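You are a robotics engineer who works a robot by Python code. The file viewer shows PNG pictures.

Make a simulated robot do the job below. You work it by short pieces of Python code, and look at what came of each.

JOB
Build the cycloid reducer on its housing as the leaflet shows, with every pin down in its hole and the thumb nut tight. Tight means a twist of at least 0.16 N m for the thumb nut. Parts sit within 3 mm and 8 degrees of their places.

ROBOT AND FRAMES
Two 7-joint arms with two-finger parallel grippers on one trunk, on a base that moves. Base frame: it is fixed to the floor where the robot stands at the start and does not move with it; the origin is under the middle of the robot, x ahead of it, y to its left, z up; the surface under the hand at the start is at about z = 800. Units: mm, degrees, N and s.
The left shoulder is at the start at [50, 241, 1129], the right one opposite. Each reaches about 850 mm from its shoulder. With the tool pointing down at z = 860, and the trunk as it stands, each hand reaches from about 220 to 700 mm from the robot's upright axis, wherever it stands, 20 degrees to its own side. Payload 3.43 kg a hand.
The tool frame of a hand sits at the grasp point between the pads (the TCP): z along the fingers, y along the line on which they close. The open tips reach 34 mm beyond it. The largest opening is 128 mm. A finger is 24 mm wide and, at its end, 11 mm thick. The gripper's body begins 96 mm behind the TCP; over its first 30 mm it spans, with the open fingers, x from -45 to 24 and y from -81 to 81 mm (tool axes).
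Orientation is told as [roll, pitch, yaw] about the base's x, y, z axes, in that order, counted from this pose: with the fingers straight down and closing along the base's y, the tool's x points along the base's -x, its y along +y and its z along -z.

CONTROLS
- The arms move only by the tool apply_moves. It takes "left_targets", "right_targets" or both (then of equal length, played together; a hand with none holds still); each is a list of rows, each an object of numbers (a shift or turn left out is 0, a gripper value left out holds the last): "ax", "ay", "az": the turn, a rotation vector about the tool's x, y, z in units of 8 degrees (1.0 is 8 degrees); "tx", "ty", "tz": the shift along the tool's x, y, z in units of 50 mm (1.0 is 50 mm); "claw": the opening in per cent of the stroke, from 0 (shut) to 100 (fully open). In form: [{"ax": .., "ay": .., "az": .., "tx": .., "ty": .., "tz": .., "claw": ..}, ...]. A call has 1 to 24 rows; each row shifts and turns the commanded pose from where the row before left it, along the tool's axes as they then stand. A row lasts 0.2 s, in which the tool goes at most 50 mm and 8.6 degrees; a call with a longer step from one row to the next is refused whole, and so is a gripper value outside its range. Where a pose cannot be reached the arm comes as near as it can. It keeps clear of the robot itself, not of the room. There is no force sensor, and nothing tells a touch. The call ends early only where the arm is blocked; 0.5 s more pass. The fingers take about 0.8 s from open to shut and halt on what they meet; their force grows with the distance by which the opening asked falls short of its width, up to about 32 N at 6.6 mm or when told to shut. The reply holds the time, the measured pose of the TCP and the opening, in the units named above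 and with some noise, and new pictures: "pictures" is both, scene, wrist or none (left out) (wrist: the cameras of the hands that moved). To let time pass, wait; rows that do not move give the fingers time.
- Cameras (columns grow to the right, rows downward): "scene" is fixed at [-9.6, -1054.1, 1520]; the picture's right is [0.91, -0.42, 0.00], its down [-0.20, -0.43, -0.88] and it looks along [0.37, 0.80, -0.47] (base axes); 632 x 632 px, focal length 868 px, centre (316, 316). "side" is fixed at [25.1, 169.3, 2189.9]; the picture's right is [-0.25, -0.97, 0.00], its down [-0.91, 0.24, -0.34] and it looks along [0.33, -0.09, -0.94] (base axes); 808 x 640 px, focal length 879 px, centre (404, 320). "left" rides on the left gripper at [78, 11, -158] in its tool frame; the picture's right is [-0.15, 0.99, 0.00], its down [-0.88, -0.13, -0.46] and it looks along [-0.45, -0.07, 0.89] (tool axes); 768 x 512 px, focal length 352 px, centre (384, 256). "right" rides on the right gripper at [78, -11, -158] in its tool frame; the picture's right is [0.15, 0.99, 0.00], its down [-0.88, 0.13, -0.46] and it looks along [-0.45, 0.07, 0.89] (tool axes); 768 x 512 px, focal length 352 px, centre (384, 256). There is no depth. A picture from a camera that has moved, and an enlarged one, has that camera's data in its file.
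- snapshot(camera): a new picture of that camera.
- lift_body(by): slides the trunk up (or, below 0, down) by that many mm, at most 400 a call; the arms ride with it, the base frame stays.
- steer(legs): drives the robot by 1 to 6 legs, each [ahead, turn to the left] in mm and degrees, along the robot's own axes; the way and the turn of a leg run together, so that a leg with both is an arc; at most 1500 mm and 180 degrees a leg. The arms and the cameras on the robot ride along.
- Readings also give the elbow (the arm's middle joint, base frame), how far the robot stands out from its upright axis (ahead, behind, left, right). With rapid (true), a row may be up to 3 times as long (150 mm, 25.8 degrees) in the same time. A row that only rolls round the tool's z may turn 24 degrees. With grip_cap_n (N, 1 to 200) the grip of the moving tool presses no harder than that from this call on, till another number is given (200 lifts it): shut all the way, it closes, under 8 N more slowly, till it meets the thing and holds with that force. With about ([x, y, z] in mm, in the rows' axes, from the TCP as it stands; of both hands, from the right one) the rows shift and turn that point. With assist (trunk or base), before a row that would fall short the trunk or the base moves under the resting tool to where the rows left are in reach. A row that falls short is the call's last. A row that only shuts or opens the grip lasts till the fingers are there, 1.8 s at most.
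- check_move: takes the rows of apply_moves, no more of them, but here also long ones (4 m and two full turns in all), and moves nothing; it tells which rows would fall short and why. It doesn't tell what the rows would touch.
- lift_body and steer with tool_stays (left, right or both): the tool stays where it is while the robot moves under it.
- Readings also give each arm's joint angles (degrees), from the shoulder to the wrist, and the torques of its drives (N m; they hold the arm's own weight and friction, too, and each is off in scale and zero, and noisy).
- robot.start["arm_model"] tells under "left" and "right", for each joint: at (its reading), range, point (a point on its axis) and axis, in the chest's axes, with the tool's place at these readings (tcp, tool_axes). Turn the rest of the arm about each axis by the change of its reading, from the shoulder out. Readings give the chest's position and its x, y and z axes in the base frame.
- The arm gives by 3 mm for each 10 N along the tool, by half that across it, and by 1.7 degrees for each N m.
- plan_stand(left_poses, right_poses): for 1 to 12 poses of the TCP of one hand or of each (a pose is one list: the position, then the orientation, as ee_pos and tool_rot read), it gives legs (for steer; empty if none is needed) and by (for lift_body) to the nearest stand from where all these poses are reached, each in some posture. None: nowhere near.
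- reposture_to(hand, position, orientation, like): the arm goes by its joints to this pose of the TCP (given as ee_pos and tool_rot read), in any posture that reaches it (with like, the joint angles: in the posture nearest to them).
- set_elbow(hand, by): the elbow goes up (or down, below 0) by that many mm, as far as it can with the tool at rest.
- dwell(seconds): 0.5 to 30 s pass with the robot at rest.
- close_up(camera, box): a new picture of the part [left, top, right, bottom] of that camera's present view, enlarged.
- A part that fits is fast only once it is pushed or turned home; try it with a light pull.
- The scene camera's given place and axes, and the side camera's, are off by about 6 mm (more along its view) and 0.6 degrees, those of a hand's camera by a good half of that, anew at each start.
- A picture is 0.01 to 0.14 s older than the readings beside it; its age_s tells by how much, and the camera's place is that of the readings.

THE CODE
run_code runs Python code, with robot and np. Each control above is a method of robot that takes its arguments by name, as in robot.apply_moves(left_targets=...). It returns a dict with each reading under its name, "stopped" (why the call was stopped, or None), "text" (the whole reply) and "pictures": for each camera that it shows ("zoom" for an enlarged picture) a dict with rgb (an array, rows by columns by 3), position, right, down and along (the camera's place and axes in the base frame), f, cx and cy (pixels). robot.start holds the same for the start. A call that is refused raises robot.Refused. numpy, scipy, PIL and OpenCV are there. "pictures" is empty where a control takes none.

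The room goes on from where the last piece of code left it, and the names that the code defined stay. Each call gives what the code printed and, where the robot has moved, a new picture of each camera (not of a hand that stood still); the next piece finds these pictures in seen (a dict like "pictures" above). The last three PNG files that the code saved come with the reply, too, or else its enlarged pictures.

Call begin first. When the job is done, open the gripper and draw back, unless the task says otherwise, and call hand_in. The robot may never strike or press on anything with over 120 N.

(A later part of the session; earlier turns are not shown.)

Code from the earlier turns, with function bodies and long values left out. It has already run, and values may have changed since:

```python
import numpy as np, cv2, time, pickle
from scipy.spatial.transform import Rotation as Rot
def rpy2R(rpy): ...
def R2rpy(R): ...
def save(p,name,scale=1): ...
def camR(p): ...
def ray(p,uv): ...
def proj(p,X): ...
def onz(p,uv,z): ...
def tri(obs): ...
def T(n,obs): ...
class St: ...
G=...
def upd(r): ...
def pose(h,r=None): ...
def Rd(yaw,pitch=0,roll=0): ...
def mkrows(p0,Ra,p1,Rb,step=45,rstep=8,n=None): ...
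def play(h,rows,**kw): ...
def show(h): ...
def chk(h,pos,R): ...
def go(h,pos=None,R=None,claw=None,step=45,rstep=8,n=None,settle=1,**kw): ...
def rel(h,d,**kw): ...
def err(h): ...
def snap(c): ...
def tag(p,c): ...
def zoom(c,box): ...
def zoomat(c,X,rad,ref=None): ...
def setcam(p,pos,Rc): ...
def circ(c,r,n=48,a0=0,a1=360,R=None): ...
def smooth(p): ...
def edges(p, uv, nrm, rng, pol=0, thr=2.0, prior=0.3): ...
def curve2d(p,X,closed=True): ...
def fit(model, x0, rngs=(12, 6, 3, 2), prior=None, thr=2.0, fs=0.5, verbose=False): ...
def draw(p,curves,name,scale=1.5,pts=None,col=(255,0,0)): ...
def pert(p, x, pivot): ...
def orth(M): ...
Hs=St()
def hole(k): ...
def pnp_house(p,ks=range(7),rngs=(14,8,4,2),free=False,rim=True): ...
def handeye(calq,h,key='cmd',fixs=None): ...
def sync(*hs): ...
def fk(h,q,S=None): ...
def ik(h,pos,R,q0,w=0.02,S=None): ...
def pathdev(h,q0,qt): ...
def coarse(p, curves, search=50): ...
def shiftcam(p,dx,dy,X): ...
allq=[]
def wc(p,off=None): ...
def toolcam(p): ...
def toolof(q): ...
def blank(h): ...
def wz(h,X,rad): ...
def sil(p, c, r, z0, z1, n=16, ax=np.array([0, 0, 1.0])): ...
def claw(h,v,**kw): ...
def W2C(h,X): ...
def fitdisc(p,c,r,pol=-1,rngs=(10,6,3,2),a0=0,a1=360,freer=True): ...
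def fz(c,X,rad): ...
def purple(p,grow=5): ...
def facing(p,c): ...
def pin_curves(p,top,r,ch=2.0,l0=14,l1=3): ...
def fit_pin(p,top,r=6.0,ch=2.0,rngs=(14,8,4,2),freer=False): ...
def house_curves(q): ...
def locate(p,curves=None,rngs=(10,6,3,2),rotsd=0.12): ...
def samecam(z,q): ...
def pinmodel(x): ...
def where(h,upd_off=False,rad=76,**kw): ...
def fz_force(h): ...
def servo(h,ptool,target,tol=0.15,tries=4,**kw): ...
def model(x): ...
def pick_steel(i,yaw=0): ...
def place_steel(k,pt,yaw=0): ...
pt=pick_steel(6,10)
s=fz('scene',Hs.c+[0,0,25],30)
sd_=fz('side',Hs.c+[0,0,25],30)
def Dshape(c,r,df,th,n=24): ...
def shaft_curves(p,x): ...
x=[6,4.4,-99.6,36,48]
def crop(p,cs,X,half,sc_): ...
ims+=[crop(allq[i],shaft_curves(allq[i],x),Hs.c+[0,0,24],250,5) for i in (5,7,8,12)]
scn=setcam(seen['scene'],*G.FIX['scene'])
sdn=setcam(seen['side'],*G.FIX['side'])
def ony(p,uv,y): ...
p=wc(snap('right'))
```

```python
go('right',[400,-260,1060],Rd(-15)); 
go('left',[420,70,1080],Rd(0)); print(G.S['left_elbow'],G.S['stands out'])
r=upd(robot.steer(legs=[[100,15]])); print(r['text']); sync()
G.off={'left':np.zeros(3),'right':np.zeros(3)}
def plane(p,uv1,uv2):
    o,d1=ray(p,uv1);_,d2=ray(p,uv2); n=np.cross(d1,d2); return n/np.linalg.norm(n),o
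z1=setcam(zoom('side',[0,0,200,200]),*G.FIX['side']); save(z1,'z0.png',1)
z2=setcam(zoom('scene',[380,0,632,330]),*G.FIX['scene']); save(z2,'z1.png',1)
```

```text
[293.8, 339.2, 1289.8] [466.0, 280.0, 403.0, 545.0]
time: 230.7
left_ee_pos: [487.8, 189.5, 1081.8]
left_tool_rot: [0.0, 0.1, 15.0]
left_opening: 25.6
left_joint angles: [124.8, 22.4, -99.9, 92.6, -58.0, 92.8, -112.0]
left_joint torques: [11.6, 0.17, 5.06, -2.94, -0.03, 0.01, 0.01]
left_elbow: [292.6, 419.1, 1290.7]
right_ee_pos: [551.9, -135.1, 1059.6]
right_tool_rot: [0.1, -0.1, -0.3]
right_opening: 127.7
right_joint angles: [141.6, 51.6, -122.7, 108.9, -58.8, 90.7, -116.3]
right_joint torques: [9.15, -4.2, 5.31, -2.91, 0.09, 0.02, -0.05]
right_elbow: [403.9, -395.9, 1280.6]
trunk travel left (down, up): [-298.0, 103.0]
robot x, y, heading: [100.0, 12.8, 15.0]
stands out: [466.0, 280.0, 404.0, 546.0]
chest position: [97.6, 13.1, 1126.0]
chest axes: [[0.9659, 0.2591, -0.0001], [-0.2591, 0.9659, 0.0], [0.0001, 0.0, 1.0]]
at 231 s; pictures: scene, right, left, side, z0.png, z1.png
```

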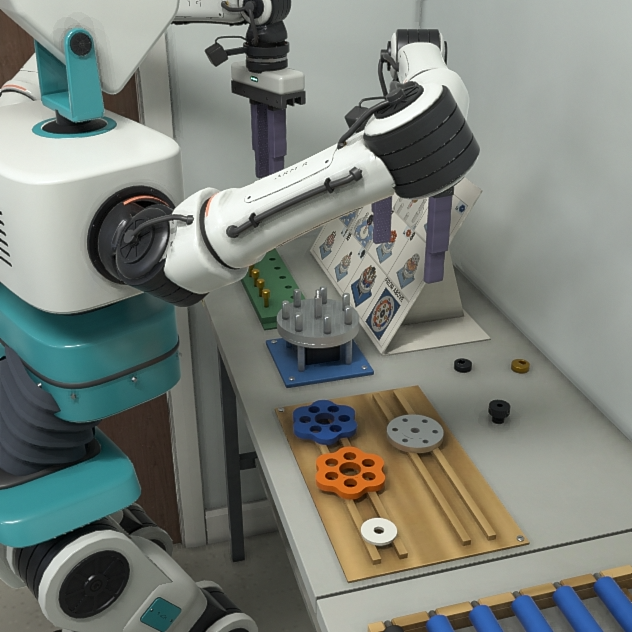

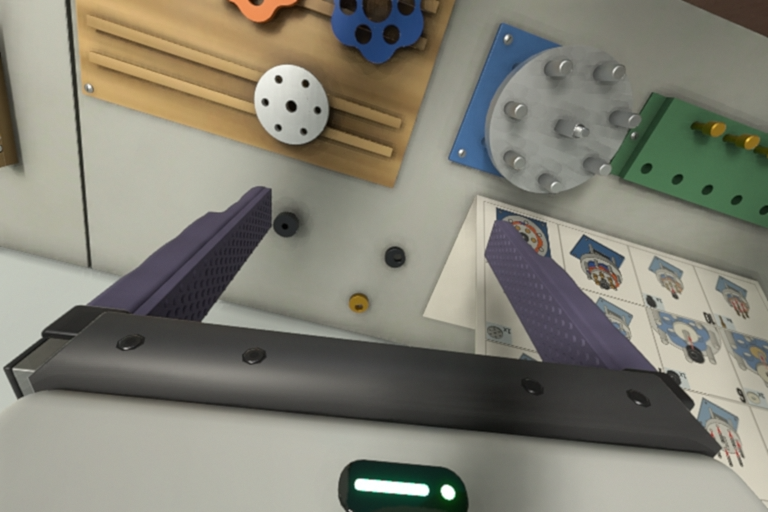

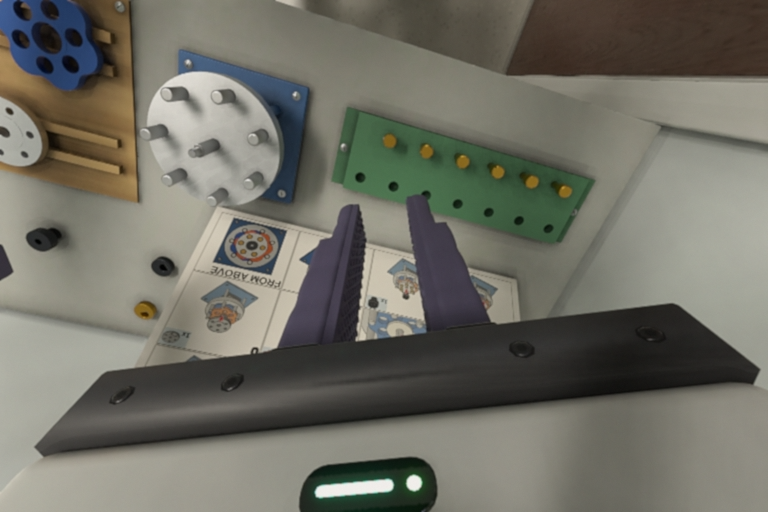

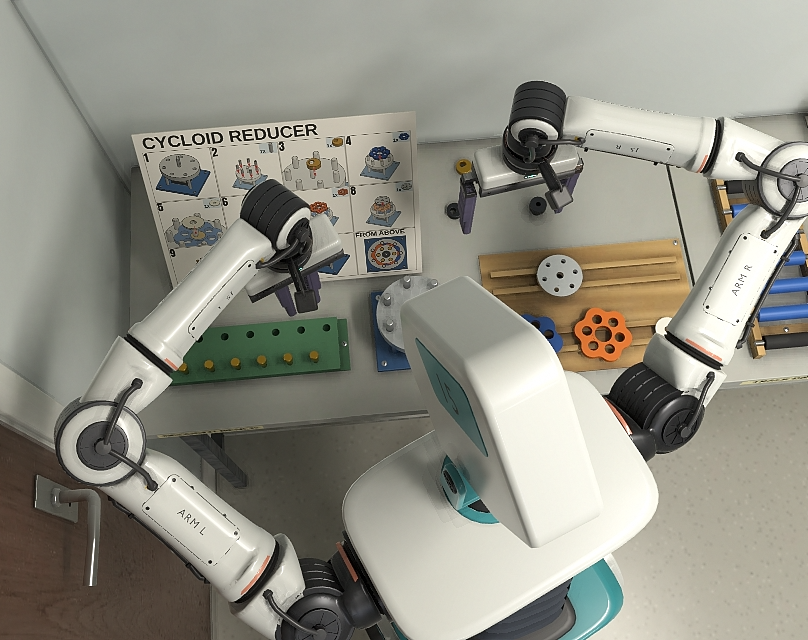

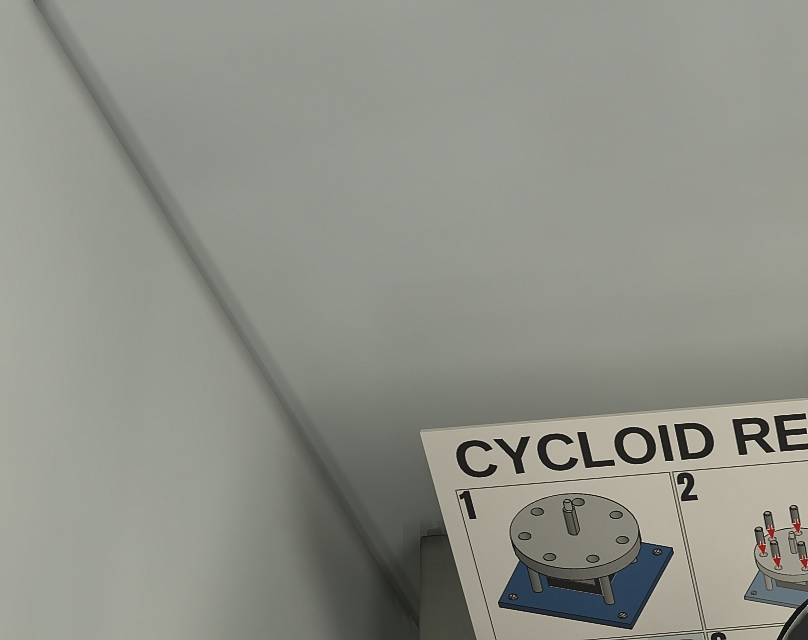

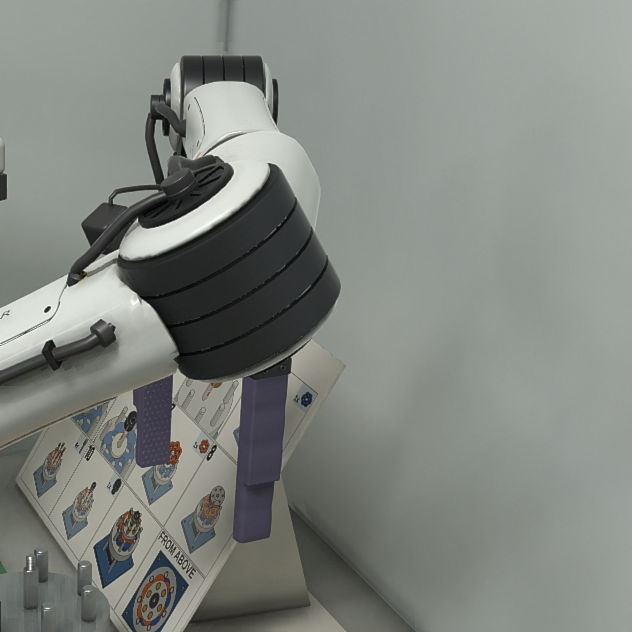

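```python
U=np.array([np.cos(np.radians(-9.6)),np.sin(np.radians(-9.6)),0]); V=np.array([-U[1],U[0],0])
def uvz(X): return np.array([X@U,X@V,X[2]])
def xyz(u,v,z): return u*U+v*V+[0,0,z]
n1,o1=plane(z1,(34,0),(415,625)); 
_,d=ray(z2,(227,20)); o=z2['position']; X=o+d*((o1-o)@n1)/(d@n1); print('corner',X,uvz(X))
for n,a,b in [('leaf tr',(482,190),(416,112)),('leaf br',(382,354),(422,273)),('gold',(520,363.5),(463,165)),('black',(463,363),(454,210)),('nut',(499.5,405.5),(538,203))]:
    X,e=tri([(scn,a),(sdn,b)]); print(n,X,uvz(X),np.round(e,1))
print('back edge',uvz(onz(sdn,(430,143),800)),uvz(onz(sdn,(660,125),800)),'leaf foot',uvz(onz(scn,(490,338),802)),uvz(onz(scn,(465,315),802)))
for h in ['right','left']:
    tp,Rt,info=where(h,True,rngs=(24,14,8,4,2)); print(h,G.off[h],info['inl'],info['n'],R2rpy(Rt),G.S[h+'_tool_rot'])
claw('right',35)
go('right',[660,-170,940],Rd(-9.6,-8),settle=2); show('right')
GC=np.array([766.6,-140.8,810.]); BC=np.array([686.3,-101.1,810.]); NT=np.array([652.6,-241.7,826.])
va=wz('right',GC,22); vb=wz('right',BC,22); vn=wz('right',NT,25); full=wc(snap('right'))
save(np.vstack([np.hstack([va['rgb'],vb['rgb']]),np.hstack([vn['rgb'],full['rgb']])]),'z0.png')
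```

```text
corner [ 926.25  462.   1238.38] [ 836.23  610.   1238.38]
leaf tr [ 735.2   -41.93 1065.87] [ 731.89   81.27 1065.87] [0.7 0.7]
leaf br [588.49 -16.35 804.92] [582.98  82.02 804.92] [1. 1.]
gold [ 766.55 -140.82  809.89] [779.3  -11.01 809.89] [1.2 1.2]
black [ 686.28 -101.13  809.48] [693.54  14.74 809.48] [0. 0.]
nut [ 652.58 -241.67  826.36] [ 683.75 -129.45  826.36] [1.1 1.1]
back edge [836.85  41.66 800.  ] [ 835.38 -380.75  800.  ] leaf foot [775.06  86.61 802.  ] [768.95 172.13 802.  ]
right [-1.09 -1.24  0.32] 0.7834549878345499 411 [ 0.   -0.11 -0.33] [0.1, -0.1, -0.3]
left [ 1.96  0.83 -0.35] 0.8984198645598194 443 [-0.16  0.01 15.21] [0.0, 0.1, 15.0]
right t 234.2 pos [660.3, -170.8, 939.2] rot [-0.2, -7.8, -9.5] open 44.3 q [122.5, 53.6, -125.1, 100.0, -80.1, 76.2, -114.8] chest [97.4, 13.2, 1126.0]
at 234 s; pictures: scene, right, side, z0.png
```

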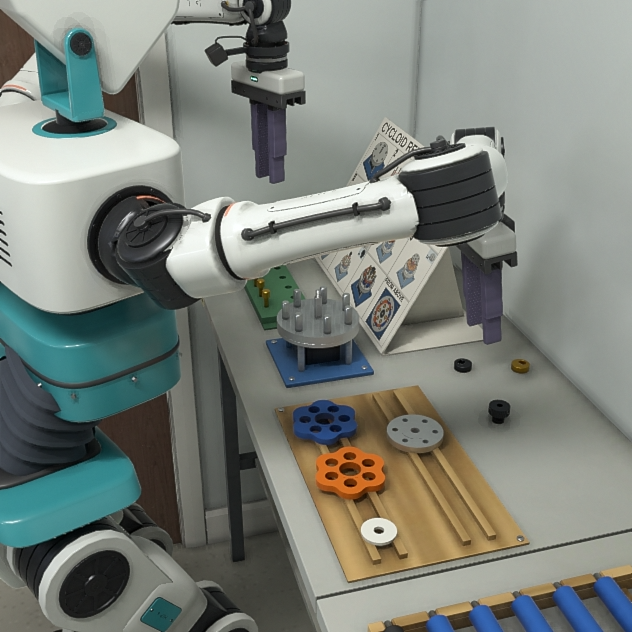

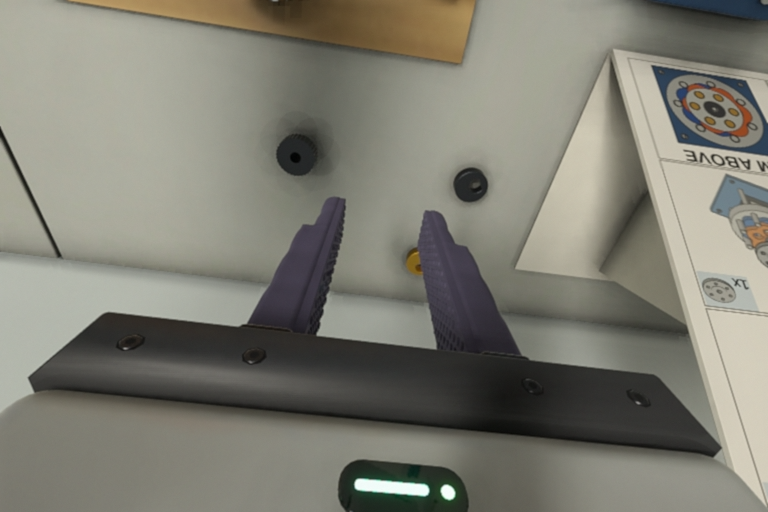

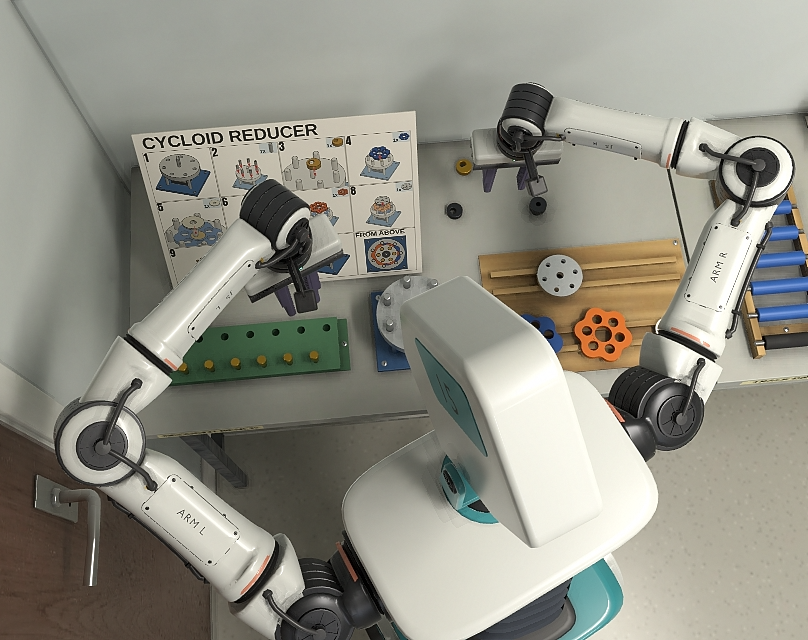

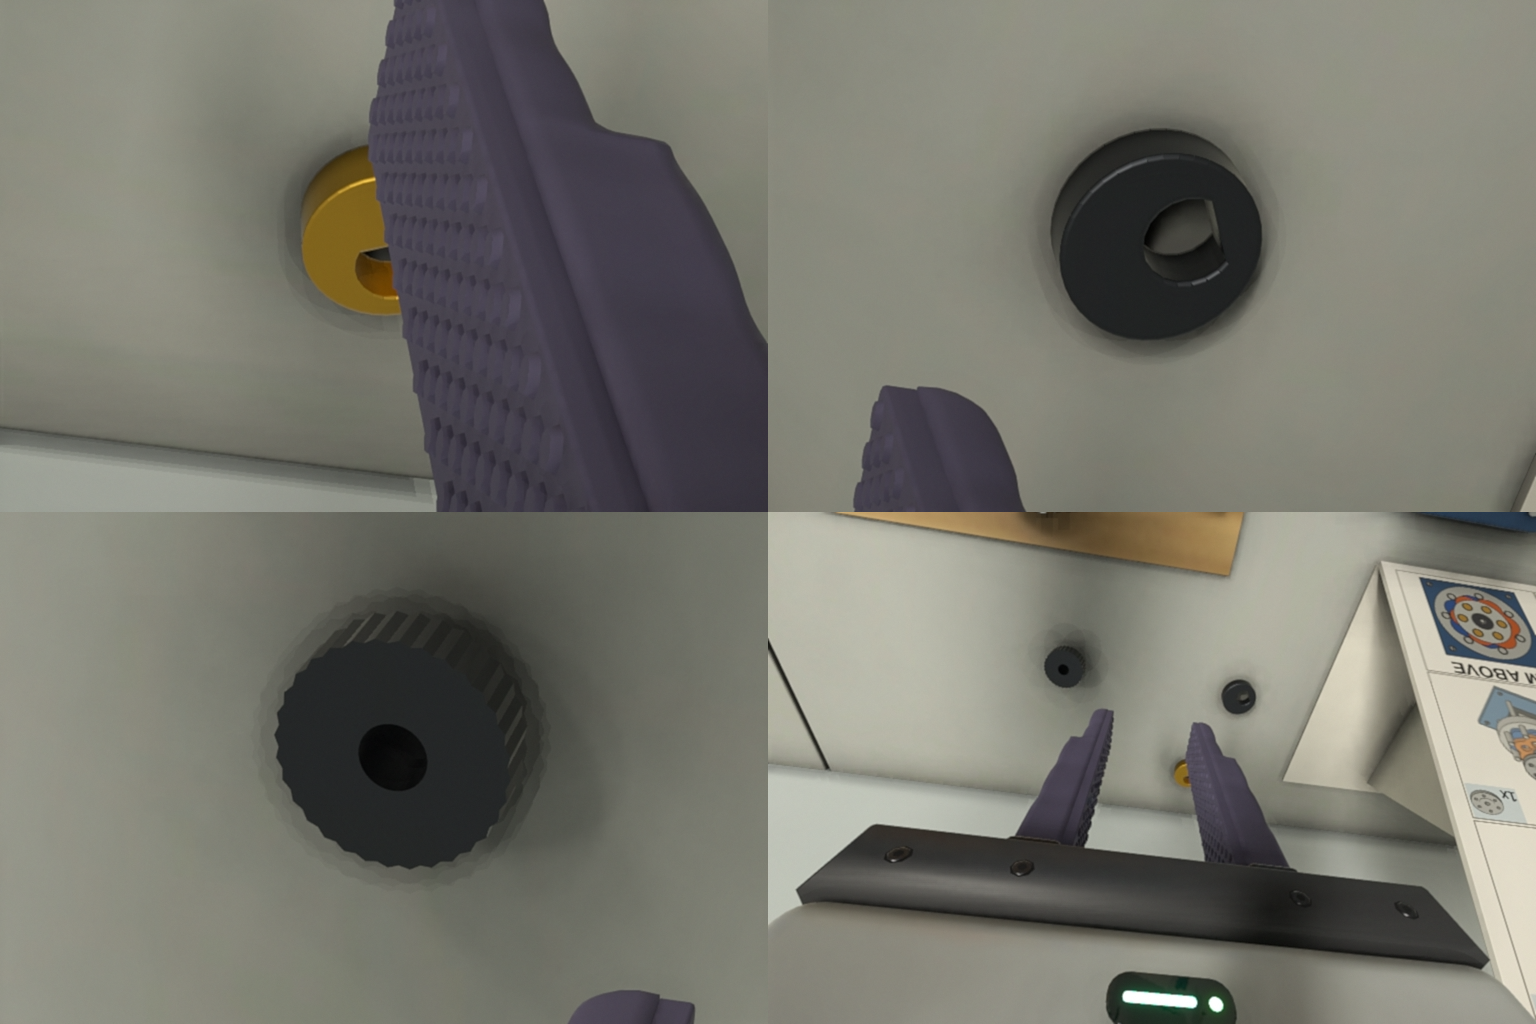

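```python
lib9=r'''
def Dshape(c,r,df,th,n=24,R=None):
    a=np.degrees(np.arccos(df/r)); arc=circ(c,r,n,th+a,th+360-a,R)
    return arc,np.linspace(arc[-1],arc[0],12)[2:-2]
def dirv(a): return np.array([np.cos(np.radians(a)),np.sin(np.radians(a)),0])
def crop(p,cs,X,half,sc_):
    im=draw(p,cs,None,sc_); uv=(proj(p,X)*sc_).astype(int); im=np.pad(im,((half,half),(half,half),(0,0)))
    return im[uv[1]:uv[1]+2*half,uv[0]:uv[0]+2*half]
def cam_curves(p,c,th,sg,rc=14,e=4,rh=6.2,df=4.2,hh=10,R=None,low=True):
    # c: centre of the top face; th: way the flat faces; sg=+1 gold (centre lies on the flat's side), -1 black
    R_=np.eye(3) if R is None else R
    hc=c-sg*e*(R_@dirv(th)); arc,fl=Dshape(hc,rh,df,th,30,R)
    v=R_.T@(p['position']-c); a=np.degrees(np.arctan2(v[1],v[0]))
    out=[(circ(c-0.4*R_[:,2],rc,40,a+95,a+265,R),False,0),(arc,False,0),(fl,False,0)]
    if low: out.append((circ(c-(hh-0.4)*R_[:,2],rc,30,a-75,a+75,R),False,0))
    return out
'''
open('lib9.py','w').write(lib9);exec(lib9)
sb=fz('scene',(GC+BC)/2,60)
Rg=Rd(-9.6,-8)
go('right',xyz(740,-40,880),Rg); go('right',W2C('right',GC+[0,0,25]-34*Rg[:,2]),Rg,step=20,settle=2); show('right'); print(G.S['stands out'])
va=wz('right',GC,22); va['mask']=purple(va)
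def fitcam(ps,c,th,sg,free=True,rngs=(12,6,3,2),par=(14,4,6.2,4.2,10)):
    def model(x):
        pr=x[4:] if free else par
        return [(p,X,cl,pol) for p in ps for X,cl,pol in cam_curves(p,x[:3],x[3],sg,*pr)]
    x,info=fit(model,[*c,th]+(list(par) if free else []),rngs,prior=lambda x:np.r_[(x[2]-c[2])*0.3,(x[4:]-np.array(par))*0.2 if free else []])
    return x,info
h0=onz(vb,(1186-768,241),810); c0=onz(vb,(1160-768,248),810); print(c0,h0-c0)
thb=np.degrees(np.arctan2(*(h0-c0)[[1,0]]))
save(va,'z1.png',1)
xb,info=fitcam([vb],c0,thb,-1); print(xb,info['inl'])
save(np.hstack([draw(vb,[c_[0] for c_ in cam_curves(vb,xb[:3],xb[3],-1,*xb[4:])],None,1),draw(sb,[c_[0] for c_ in cam_curves(sb,xb[:3],xb[3],-1,*xb[4:])],None,1)[:512]]),'z0.png')
```

```text
right t 236.2 pos [763.1, -139.6, 868.2] rot [-0.2, -7.9, -9.5] open 44.3 q [104.2, 37.0, -121.3, 68.6, -77.2, 68.9, -127.5] chest [97.6, 13.1, 1126.0]
[638.0, 280.0, 404.0, 485.0]
[ 684.94 -100.29  810.  ] [-0.99  3.51  0.  ]
[ 685.33 -100.13  810.01  109.05   14.06    4.03    6.29    4.22   10.16] 0.9629629629629629
at 236 s; pictures: scene, right, side, z1.png, z0.png
```

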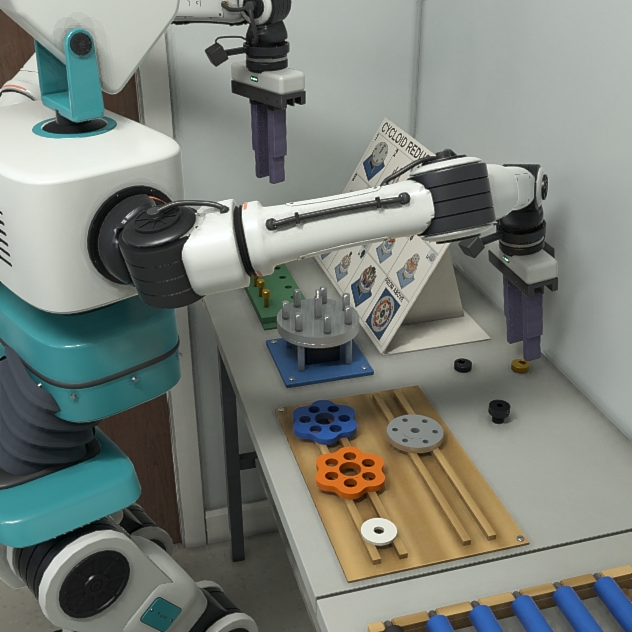

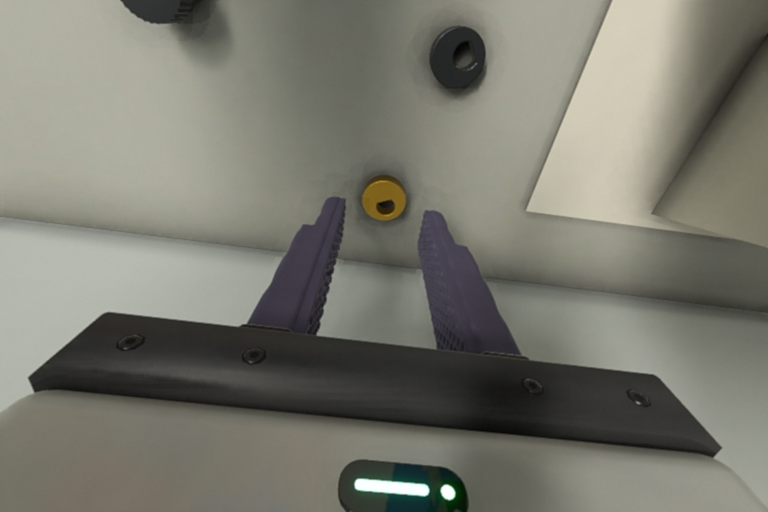

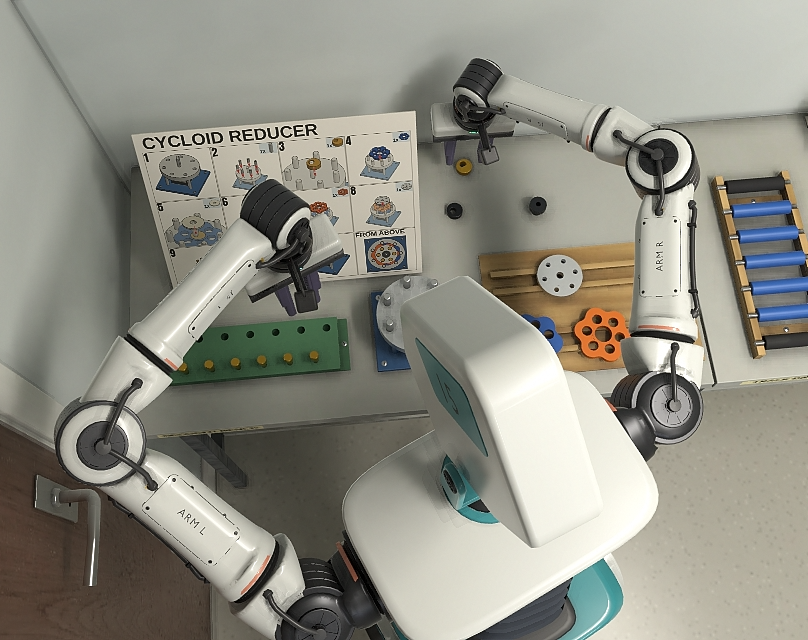

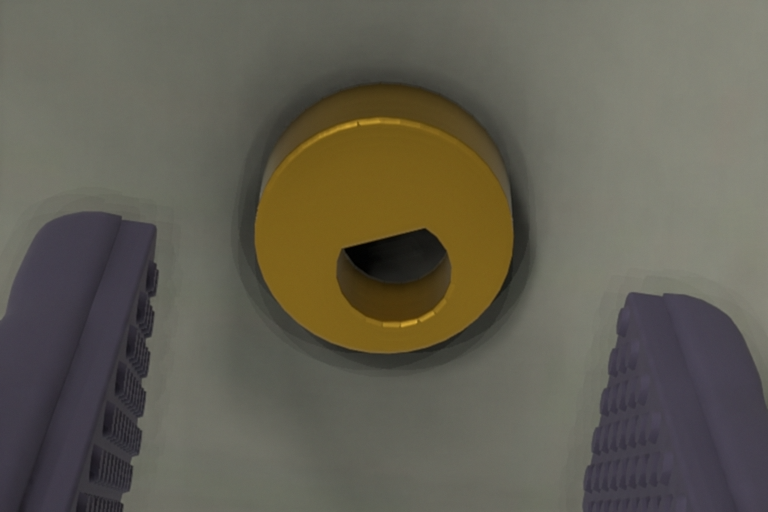

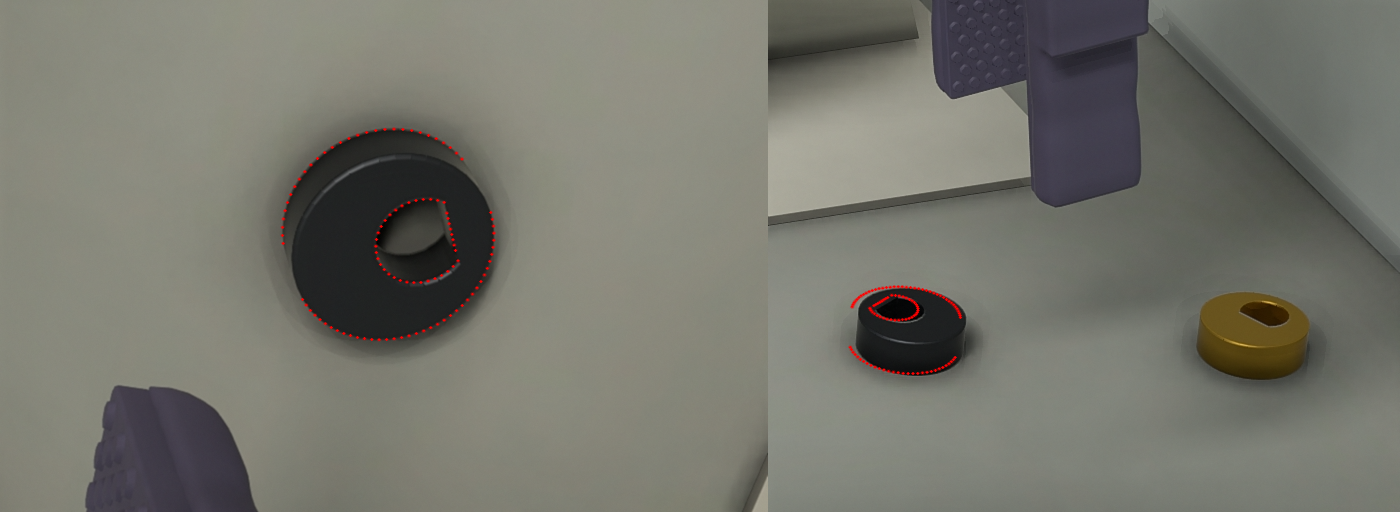

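```python
c0=onz(va,(384,236),810); h0=onz(va,(394,272),810); thg=np.degrees(np.arctan2(*(c0-h0)[[1,0]])); print(c0,thg)
xg,info=fitcam([va],c0,thg,1); print(xg,info['inl'])
CP=(14,4,6.25,4.22,10)
def fitcam2(p,c,th,sg,rngs=(12,6,3,2),zsd=3):
    def model(x): return [(p,X,cl,pol) for X,cl,pol in cam_curves(p,x[:3],x[3],sg,*CP)]
    return fit(model,[*c,th],rngs,prior=lambda x:[(x[2]-c[2])/zsd])
x,info=fitcam2(va,xg[:3],xg[3],1); print(x,info['inl'])
x2,info=fitcam2(vb,xb[:3],xb[3],-1); print(x2,info['inl'])
tipc=x[:3]+[0,0,-10+2.9+4]
go('right',W2C('right',tipc-34*Rg[:,2]),Rg,step=10,settle=2); show('right')
va2=wz('right',x[:3],22); va2['mask']=purple(va2); x,info=fitcam2(va2,x[:3],x[3],1); tp,Rt=toolof(va2); print(x,info['inl'],'in tool',Rt.T@(x[:3]-tp),'tip',tp+34*Rt[:,2])
s=fz('scene',GC+[0,0,15],30)
tips=np.array([tp+Rt@[a,b,34] for a in (-12,0,12) for b in (-22,22,-33)])
save(np.hstack([draw(va2,[c_[0] for c_ in cam_curves(va2,x[:3],x[3],1,*CP)],None,1),draw(s,[c_[0] for c_ in cam_curves(s,x[:3],x[3],1,*CP)]+[tips],None,1)[60:572]]),'z0.png')
```

```text
[ 764.3  -140.58  810.  ] -167.42045542783683
<string>:3: RuntimeWarning: invalid value encountered in arccos
[ 765.02 -140.62  810.   -165.07   14.07    3.8     6.29    4.21   10.75] 0.9166666666666666
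[ 763.77 -140.54  812.2  -165.64] 0.8703703703703703
[ 684.65 -100.48  811.47  108.68] 0.9629629629629629
right t 237.3 pos [760.7, -139.9, 842.4] rot [-0.2, -7.9, -9.5] open 44.3 q [101.6, 37.1, -121.8, 69.2, -78.6, 66.1, -126.4] chest [97.6, 13.2, 1126.0]
[ 764.45 -140.35  811.89 -164.87] 0.7777777777777778 in tool [-1.08  0.41 31.32] tip [ 763.69 -140.64  809.09]
at 237 s; pictures: scene, right, side, z0.png
```

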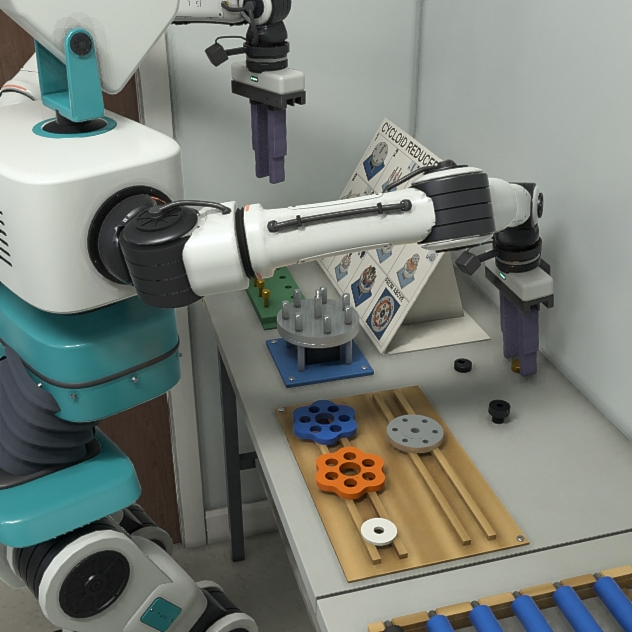

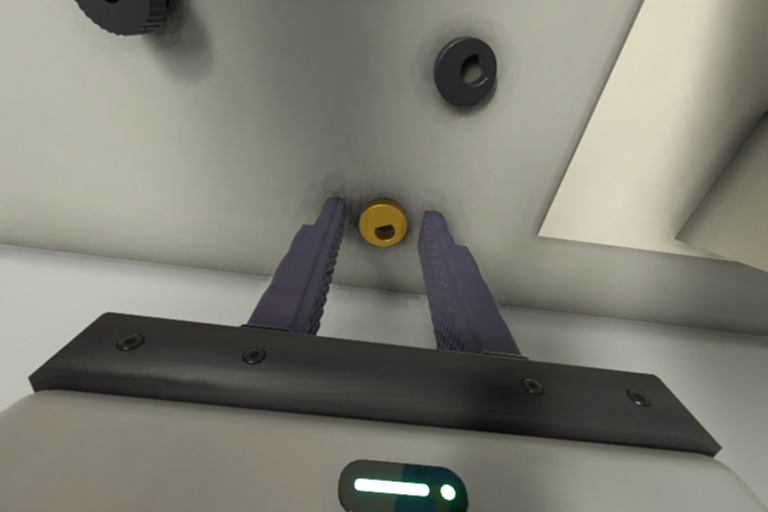

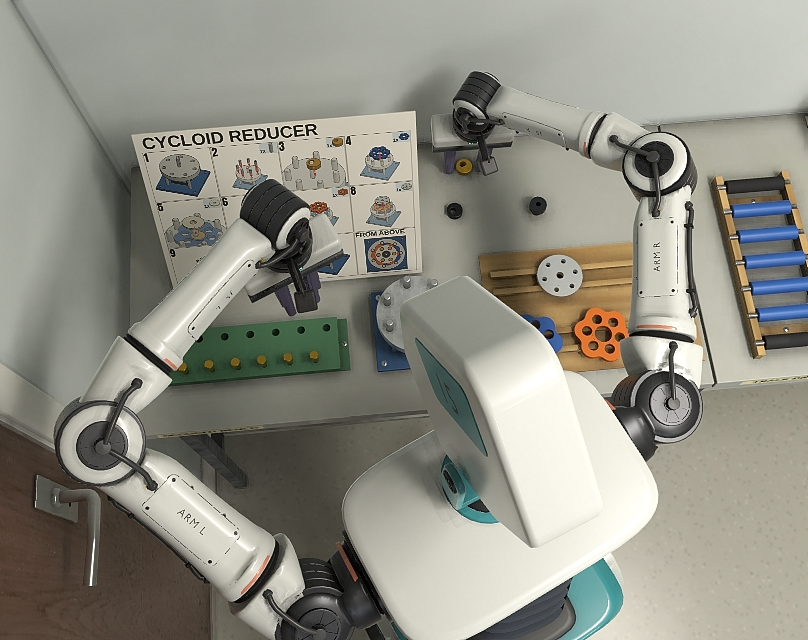

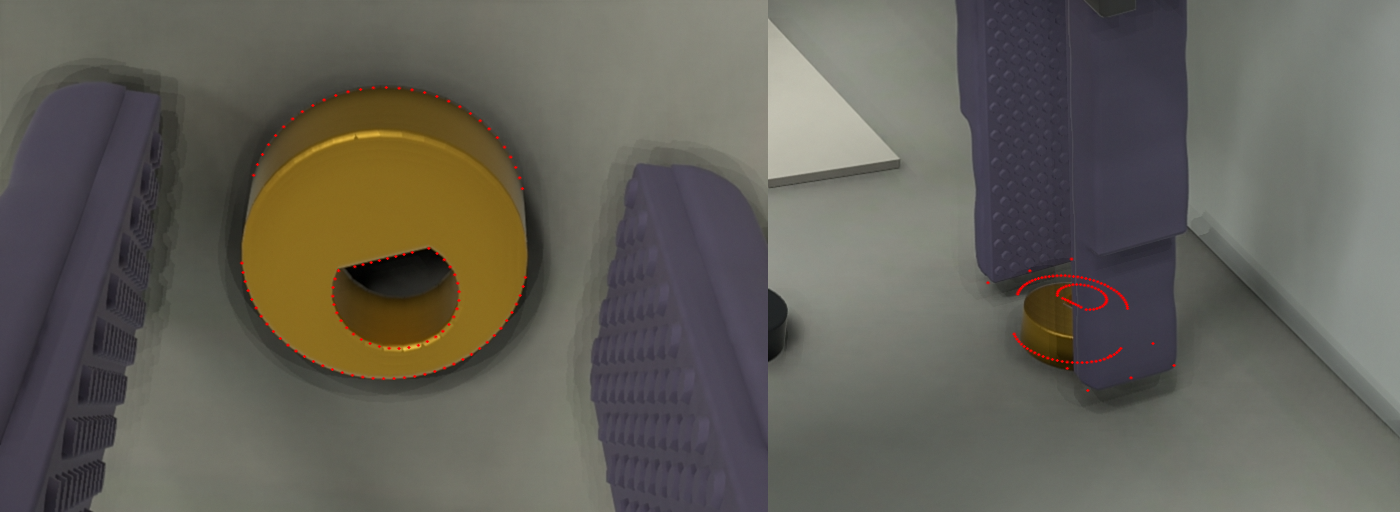

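```python
def fitcam3(ps,c,th,sg,z,rngs=(8,4,2)):
    def model(x): return [(p,X,cl,pol) for p in ps for X,cl,pol in cam_curves(p,np.array([x[0],x[1],z]),x[2],sg,x[3],*CP[1:])]
    return fit(model,[c[0],c[1],th,14],rngs)
x,info=fitcam3([va2],[765.4,-140.5],-165,1,809.9); print(x,info['inl'])
go('right',W2C('right',np.array([x[0],x[1],803.1])-34*Rg[:,2]),Rg,step=4,settle=2); show('right'); print(G.S['right_joint torques'])
va3=wz('right',[x[0],x[1],810],22); va3['mask']=purple(va3); x,info=fitcam3([va3],x[:2],x[2],1,809.9); tp,Rt=toolof(va3); print(x,info['inl'],Rt.T@(np.array([x[0],x[1],809.9])-tp))
print(claw('right',0))
va4=wz('right',[x[0],x[1],810],22); va4['mask']=purple(va4); x,info=fitcam3([va4],x[:2],x[2],1,809.9); tp,Rt=toolof(va4); 
held=St(); held.p=Rt.T@(np.array([x[0],x[1],809.9])-tp); held.R=Rt.T@Rot.from_euler('z',x[2],degrees=True).as_matrix(); print(x,info['inl'],held.p)
rel('right',[0,0,15],step=8); go('right',xyz(700,-70,900)); show('right')
va5=toolcam(zoomat('right',held.p,22,toolcam(blank('right'))))
save(np.hstack([draw(va4,[c_[0] for c_ in cam_curves(va4,np.array([x[0],x[1],809.9]),x[2],1,*CP)],None,1),draw(va5,[c_[0] for c_ in cam_curves(va5,held.p,0,1,*CP,R=held.R)],None,1)]),'z0.png')
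```

```text
[ 765.59 -140.43 -164.65   14.18] 0.8888888888888888
right t 238.2 pos [761.4, -140.6, 837.6] rot [-0.2, -7.9, -9.5] open 44.3 q [100.7, 36.6, -121.6, 68.1, -78.5, 65.7, -126.9] chest [97.6, 13.1, 1126.0]
[16.36, -0.26, 4.76, -1.18, -0.05, -0.08, 0.0]
[ 764.91 -140.47 -164.72   14.15] 0.8518518518518519 [-0.34 -0.07 27.17]
26.5
[ 764.77 -140.35 -164.99   14.2 ] 0.7916666666666666 [-0.18  0.03 27.15]
right t 242.0 pos [679.3, -185.7, 900.4] rot [-0.2, -7.8, -9.5] open 26.5 q [116.0, 54.2, -124.6, 96.2, -83.5, 72.3, -117.6] chest [98.9, 13.7, 1127.4]
at 242 s; pictures: scene, right, side, z0.png
```

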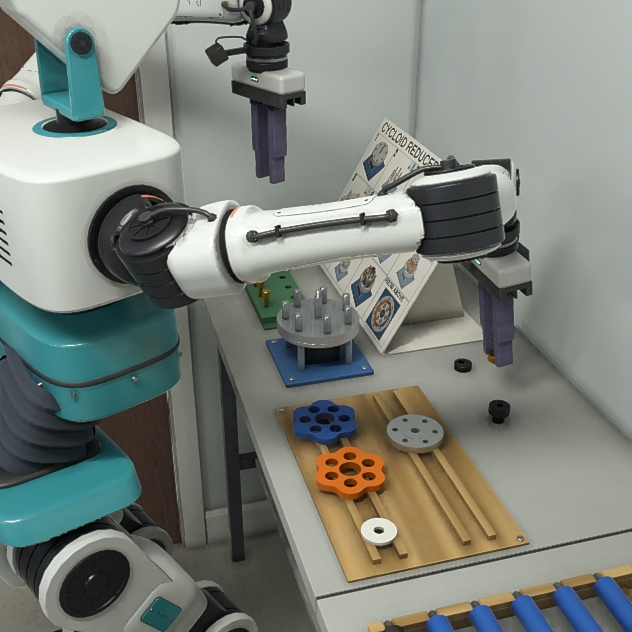

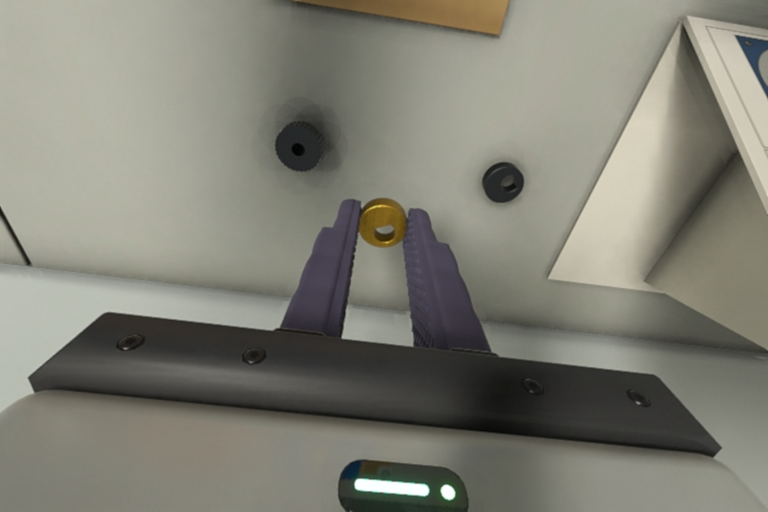

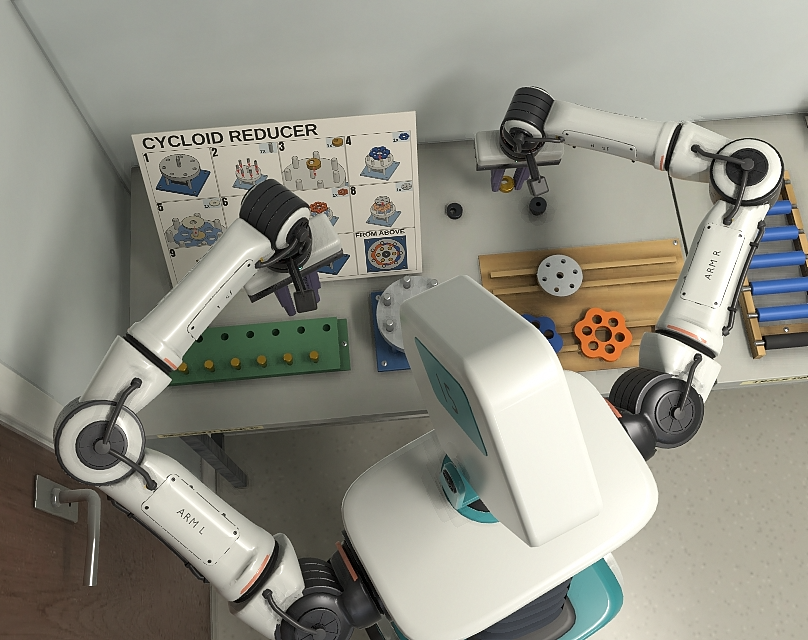

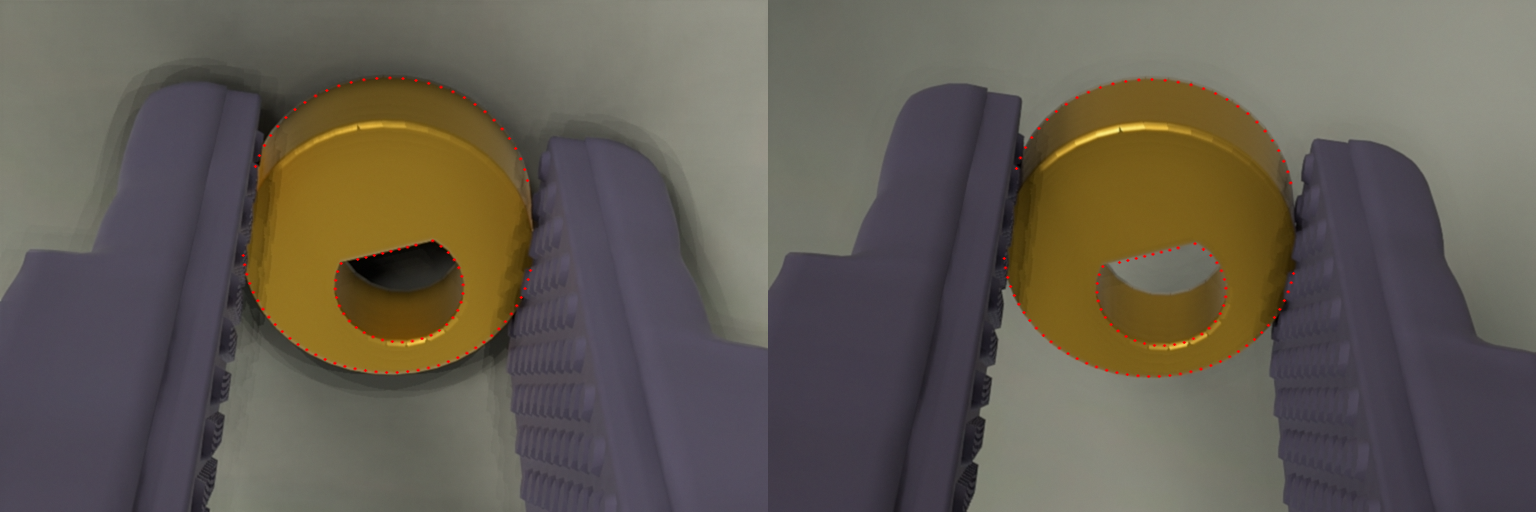

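```python
def Rz(a): return Rot.from_euler('z',a,degrees=True).as_matrix()
held.hb=held.p+held.R@np.array([-4,0,-10.])   # bottom centre of the hole, in the tool
Rp_=Rz(Hs.th)@held.R.T; print(R2rpy(Rp_))
go('right',[560,-150,1010]); 
tgt=W2C('right',Hs.c+[0,0,62])-Rp_@held.hb
print(chk('right',tgt,Rp_))
go('left',[470,210,1010],Rd(-20)); show('left'); print(G.S['left_elbow'])
go('right',tgt+[0,0,25],Rp_); show('right')
go('right',tgt,Rp_,settle=2); show('right')
tp,Rt,info=where('right',True); print(G.off,info['inl'],info['n'],R2rpy(Rt)); qr=G.lastq
tl,Rl,info=where('left',True); print(G.off,info['inl'],info['n'],R2rpy(Rl)); ql=G.lastq
cw=tp+Rt@held.p; Rw=Rt@held.R
zr=samecam(wz('right',cw,22),qr); zl=samecam(wz('left',cw-[0,0,15],30),ql); s=fz('scene',cw-[0,0,15],30)
ims=[draw(p,[c_[0] for c_ in cam_curves(p,cw,0,1,*CP,R=Rw)]+list(Dshape(Hs.c+[0,0,35],6,4,Hs.th)),None,1) for p in (zr,zl,s)]
save(np.vstack([np.hstack(ims[:2]),np.hstack([np.pad(ims[2][60:572],((0,0),(68,68),(0,0))),draw(qr,[c_[0] for c_ in house_curves(qr)],None,1)])]),'z0.png')
```

```text
[-0.2  -7.9  55.88]
every row is in reach
left t 244.8 pos [469.6, 210.3, 1008.0] rot [0.0, -0.1, -20.2] open 25.6 q [116.0, 29.4, -99.5, 104.6, -67.3, 87.9, -142.3] chest [98.9, 13.7, 1127.2]
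[293.7, 455.4, 1246.7]
right t 247.1 pos [492.6, 13.1, 1000.9] rot [-0.1, -7.8, 55.8] open 26.5 q [122.6, 36.4, -104.5, 118.6, -69.4, 77.0, -142.6] chest [100.0, 12.8, 1125.1]
right t 247.7 pos [492.9, 15.5, 975.0] rot [-0.1, -7.7, 55.7] open 26.5 q [119.9, 36.0, -106.2, 120.2, -73.2, 74.5, -140.8] chest [99.8, 13.0, 1125.1]
{'left': array([ 1.96,  0.83, -0.35]), 'right': array([ 1.64,  1.08, -0.37])} 0.8111455108359134 323 [-0.3  -7.49 55.89]
{'left': array([ 2.27,  0.72, -0.63]), 'right': array([ 1.64,  1.08, -0.37])} 0.876010781671159 371 [ -0.17  -0.24 -19.88]
at 248 s; pictures: scene, right, left, side, z0.png
```

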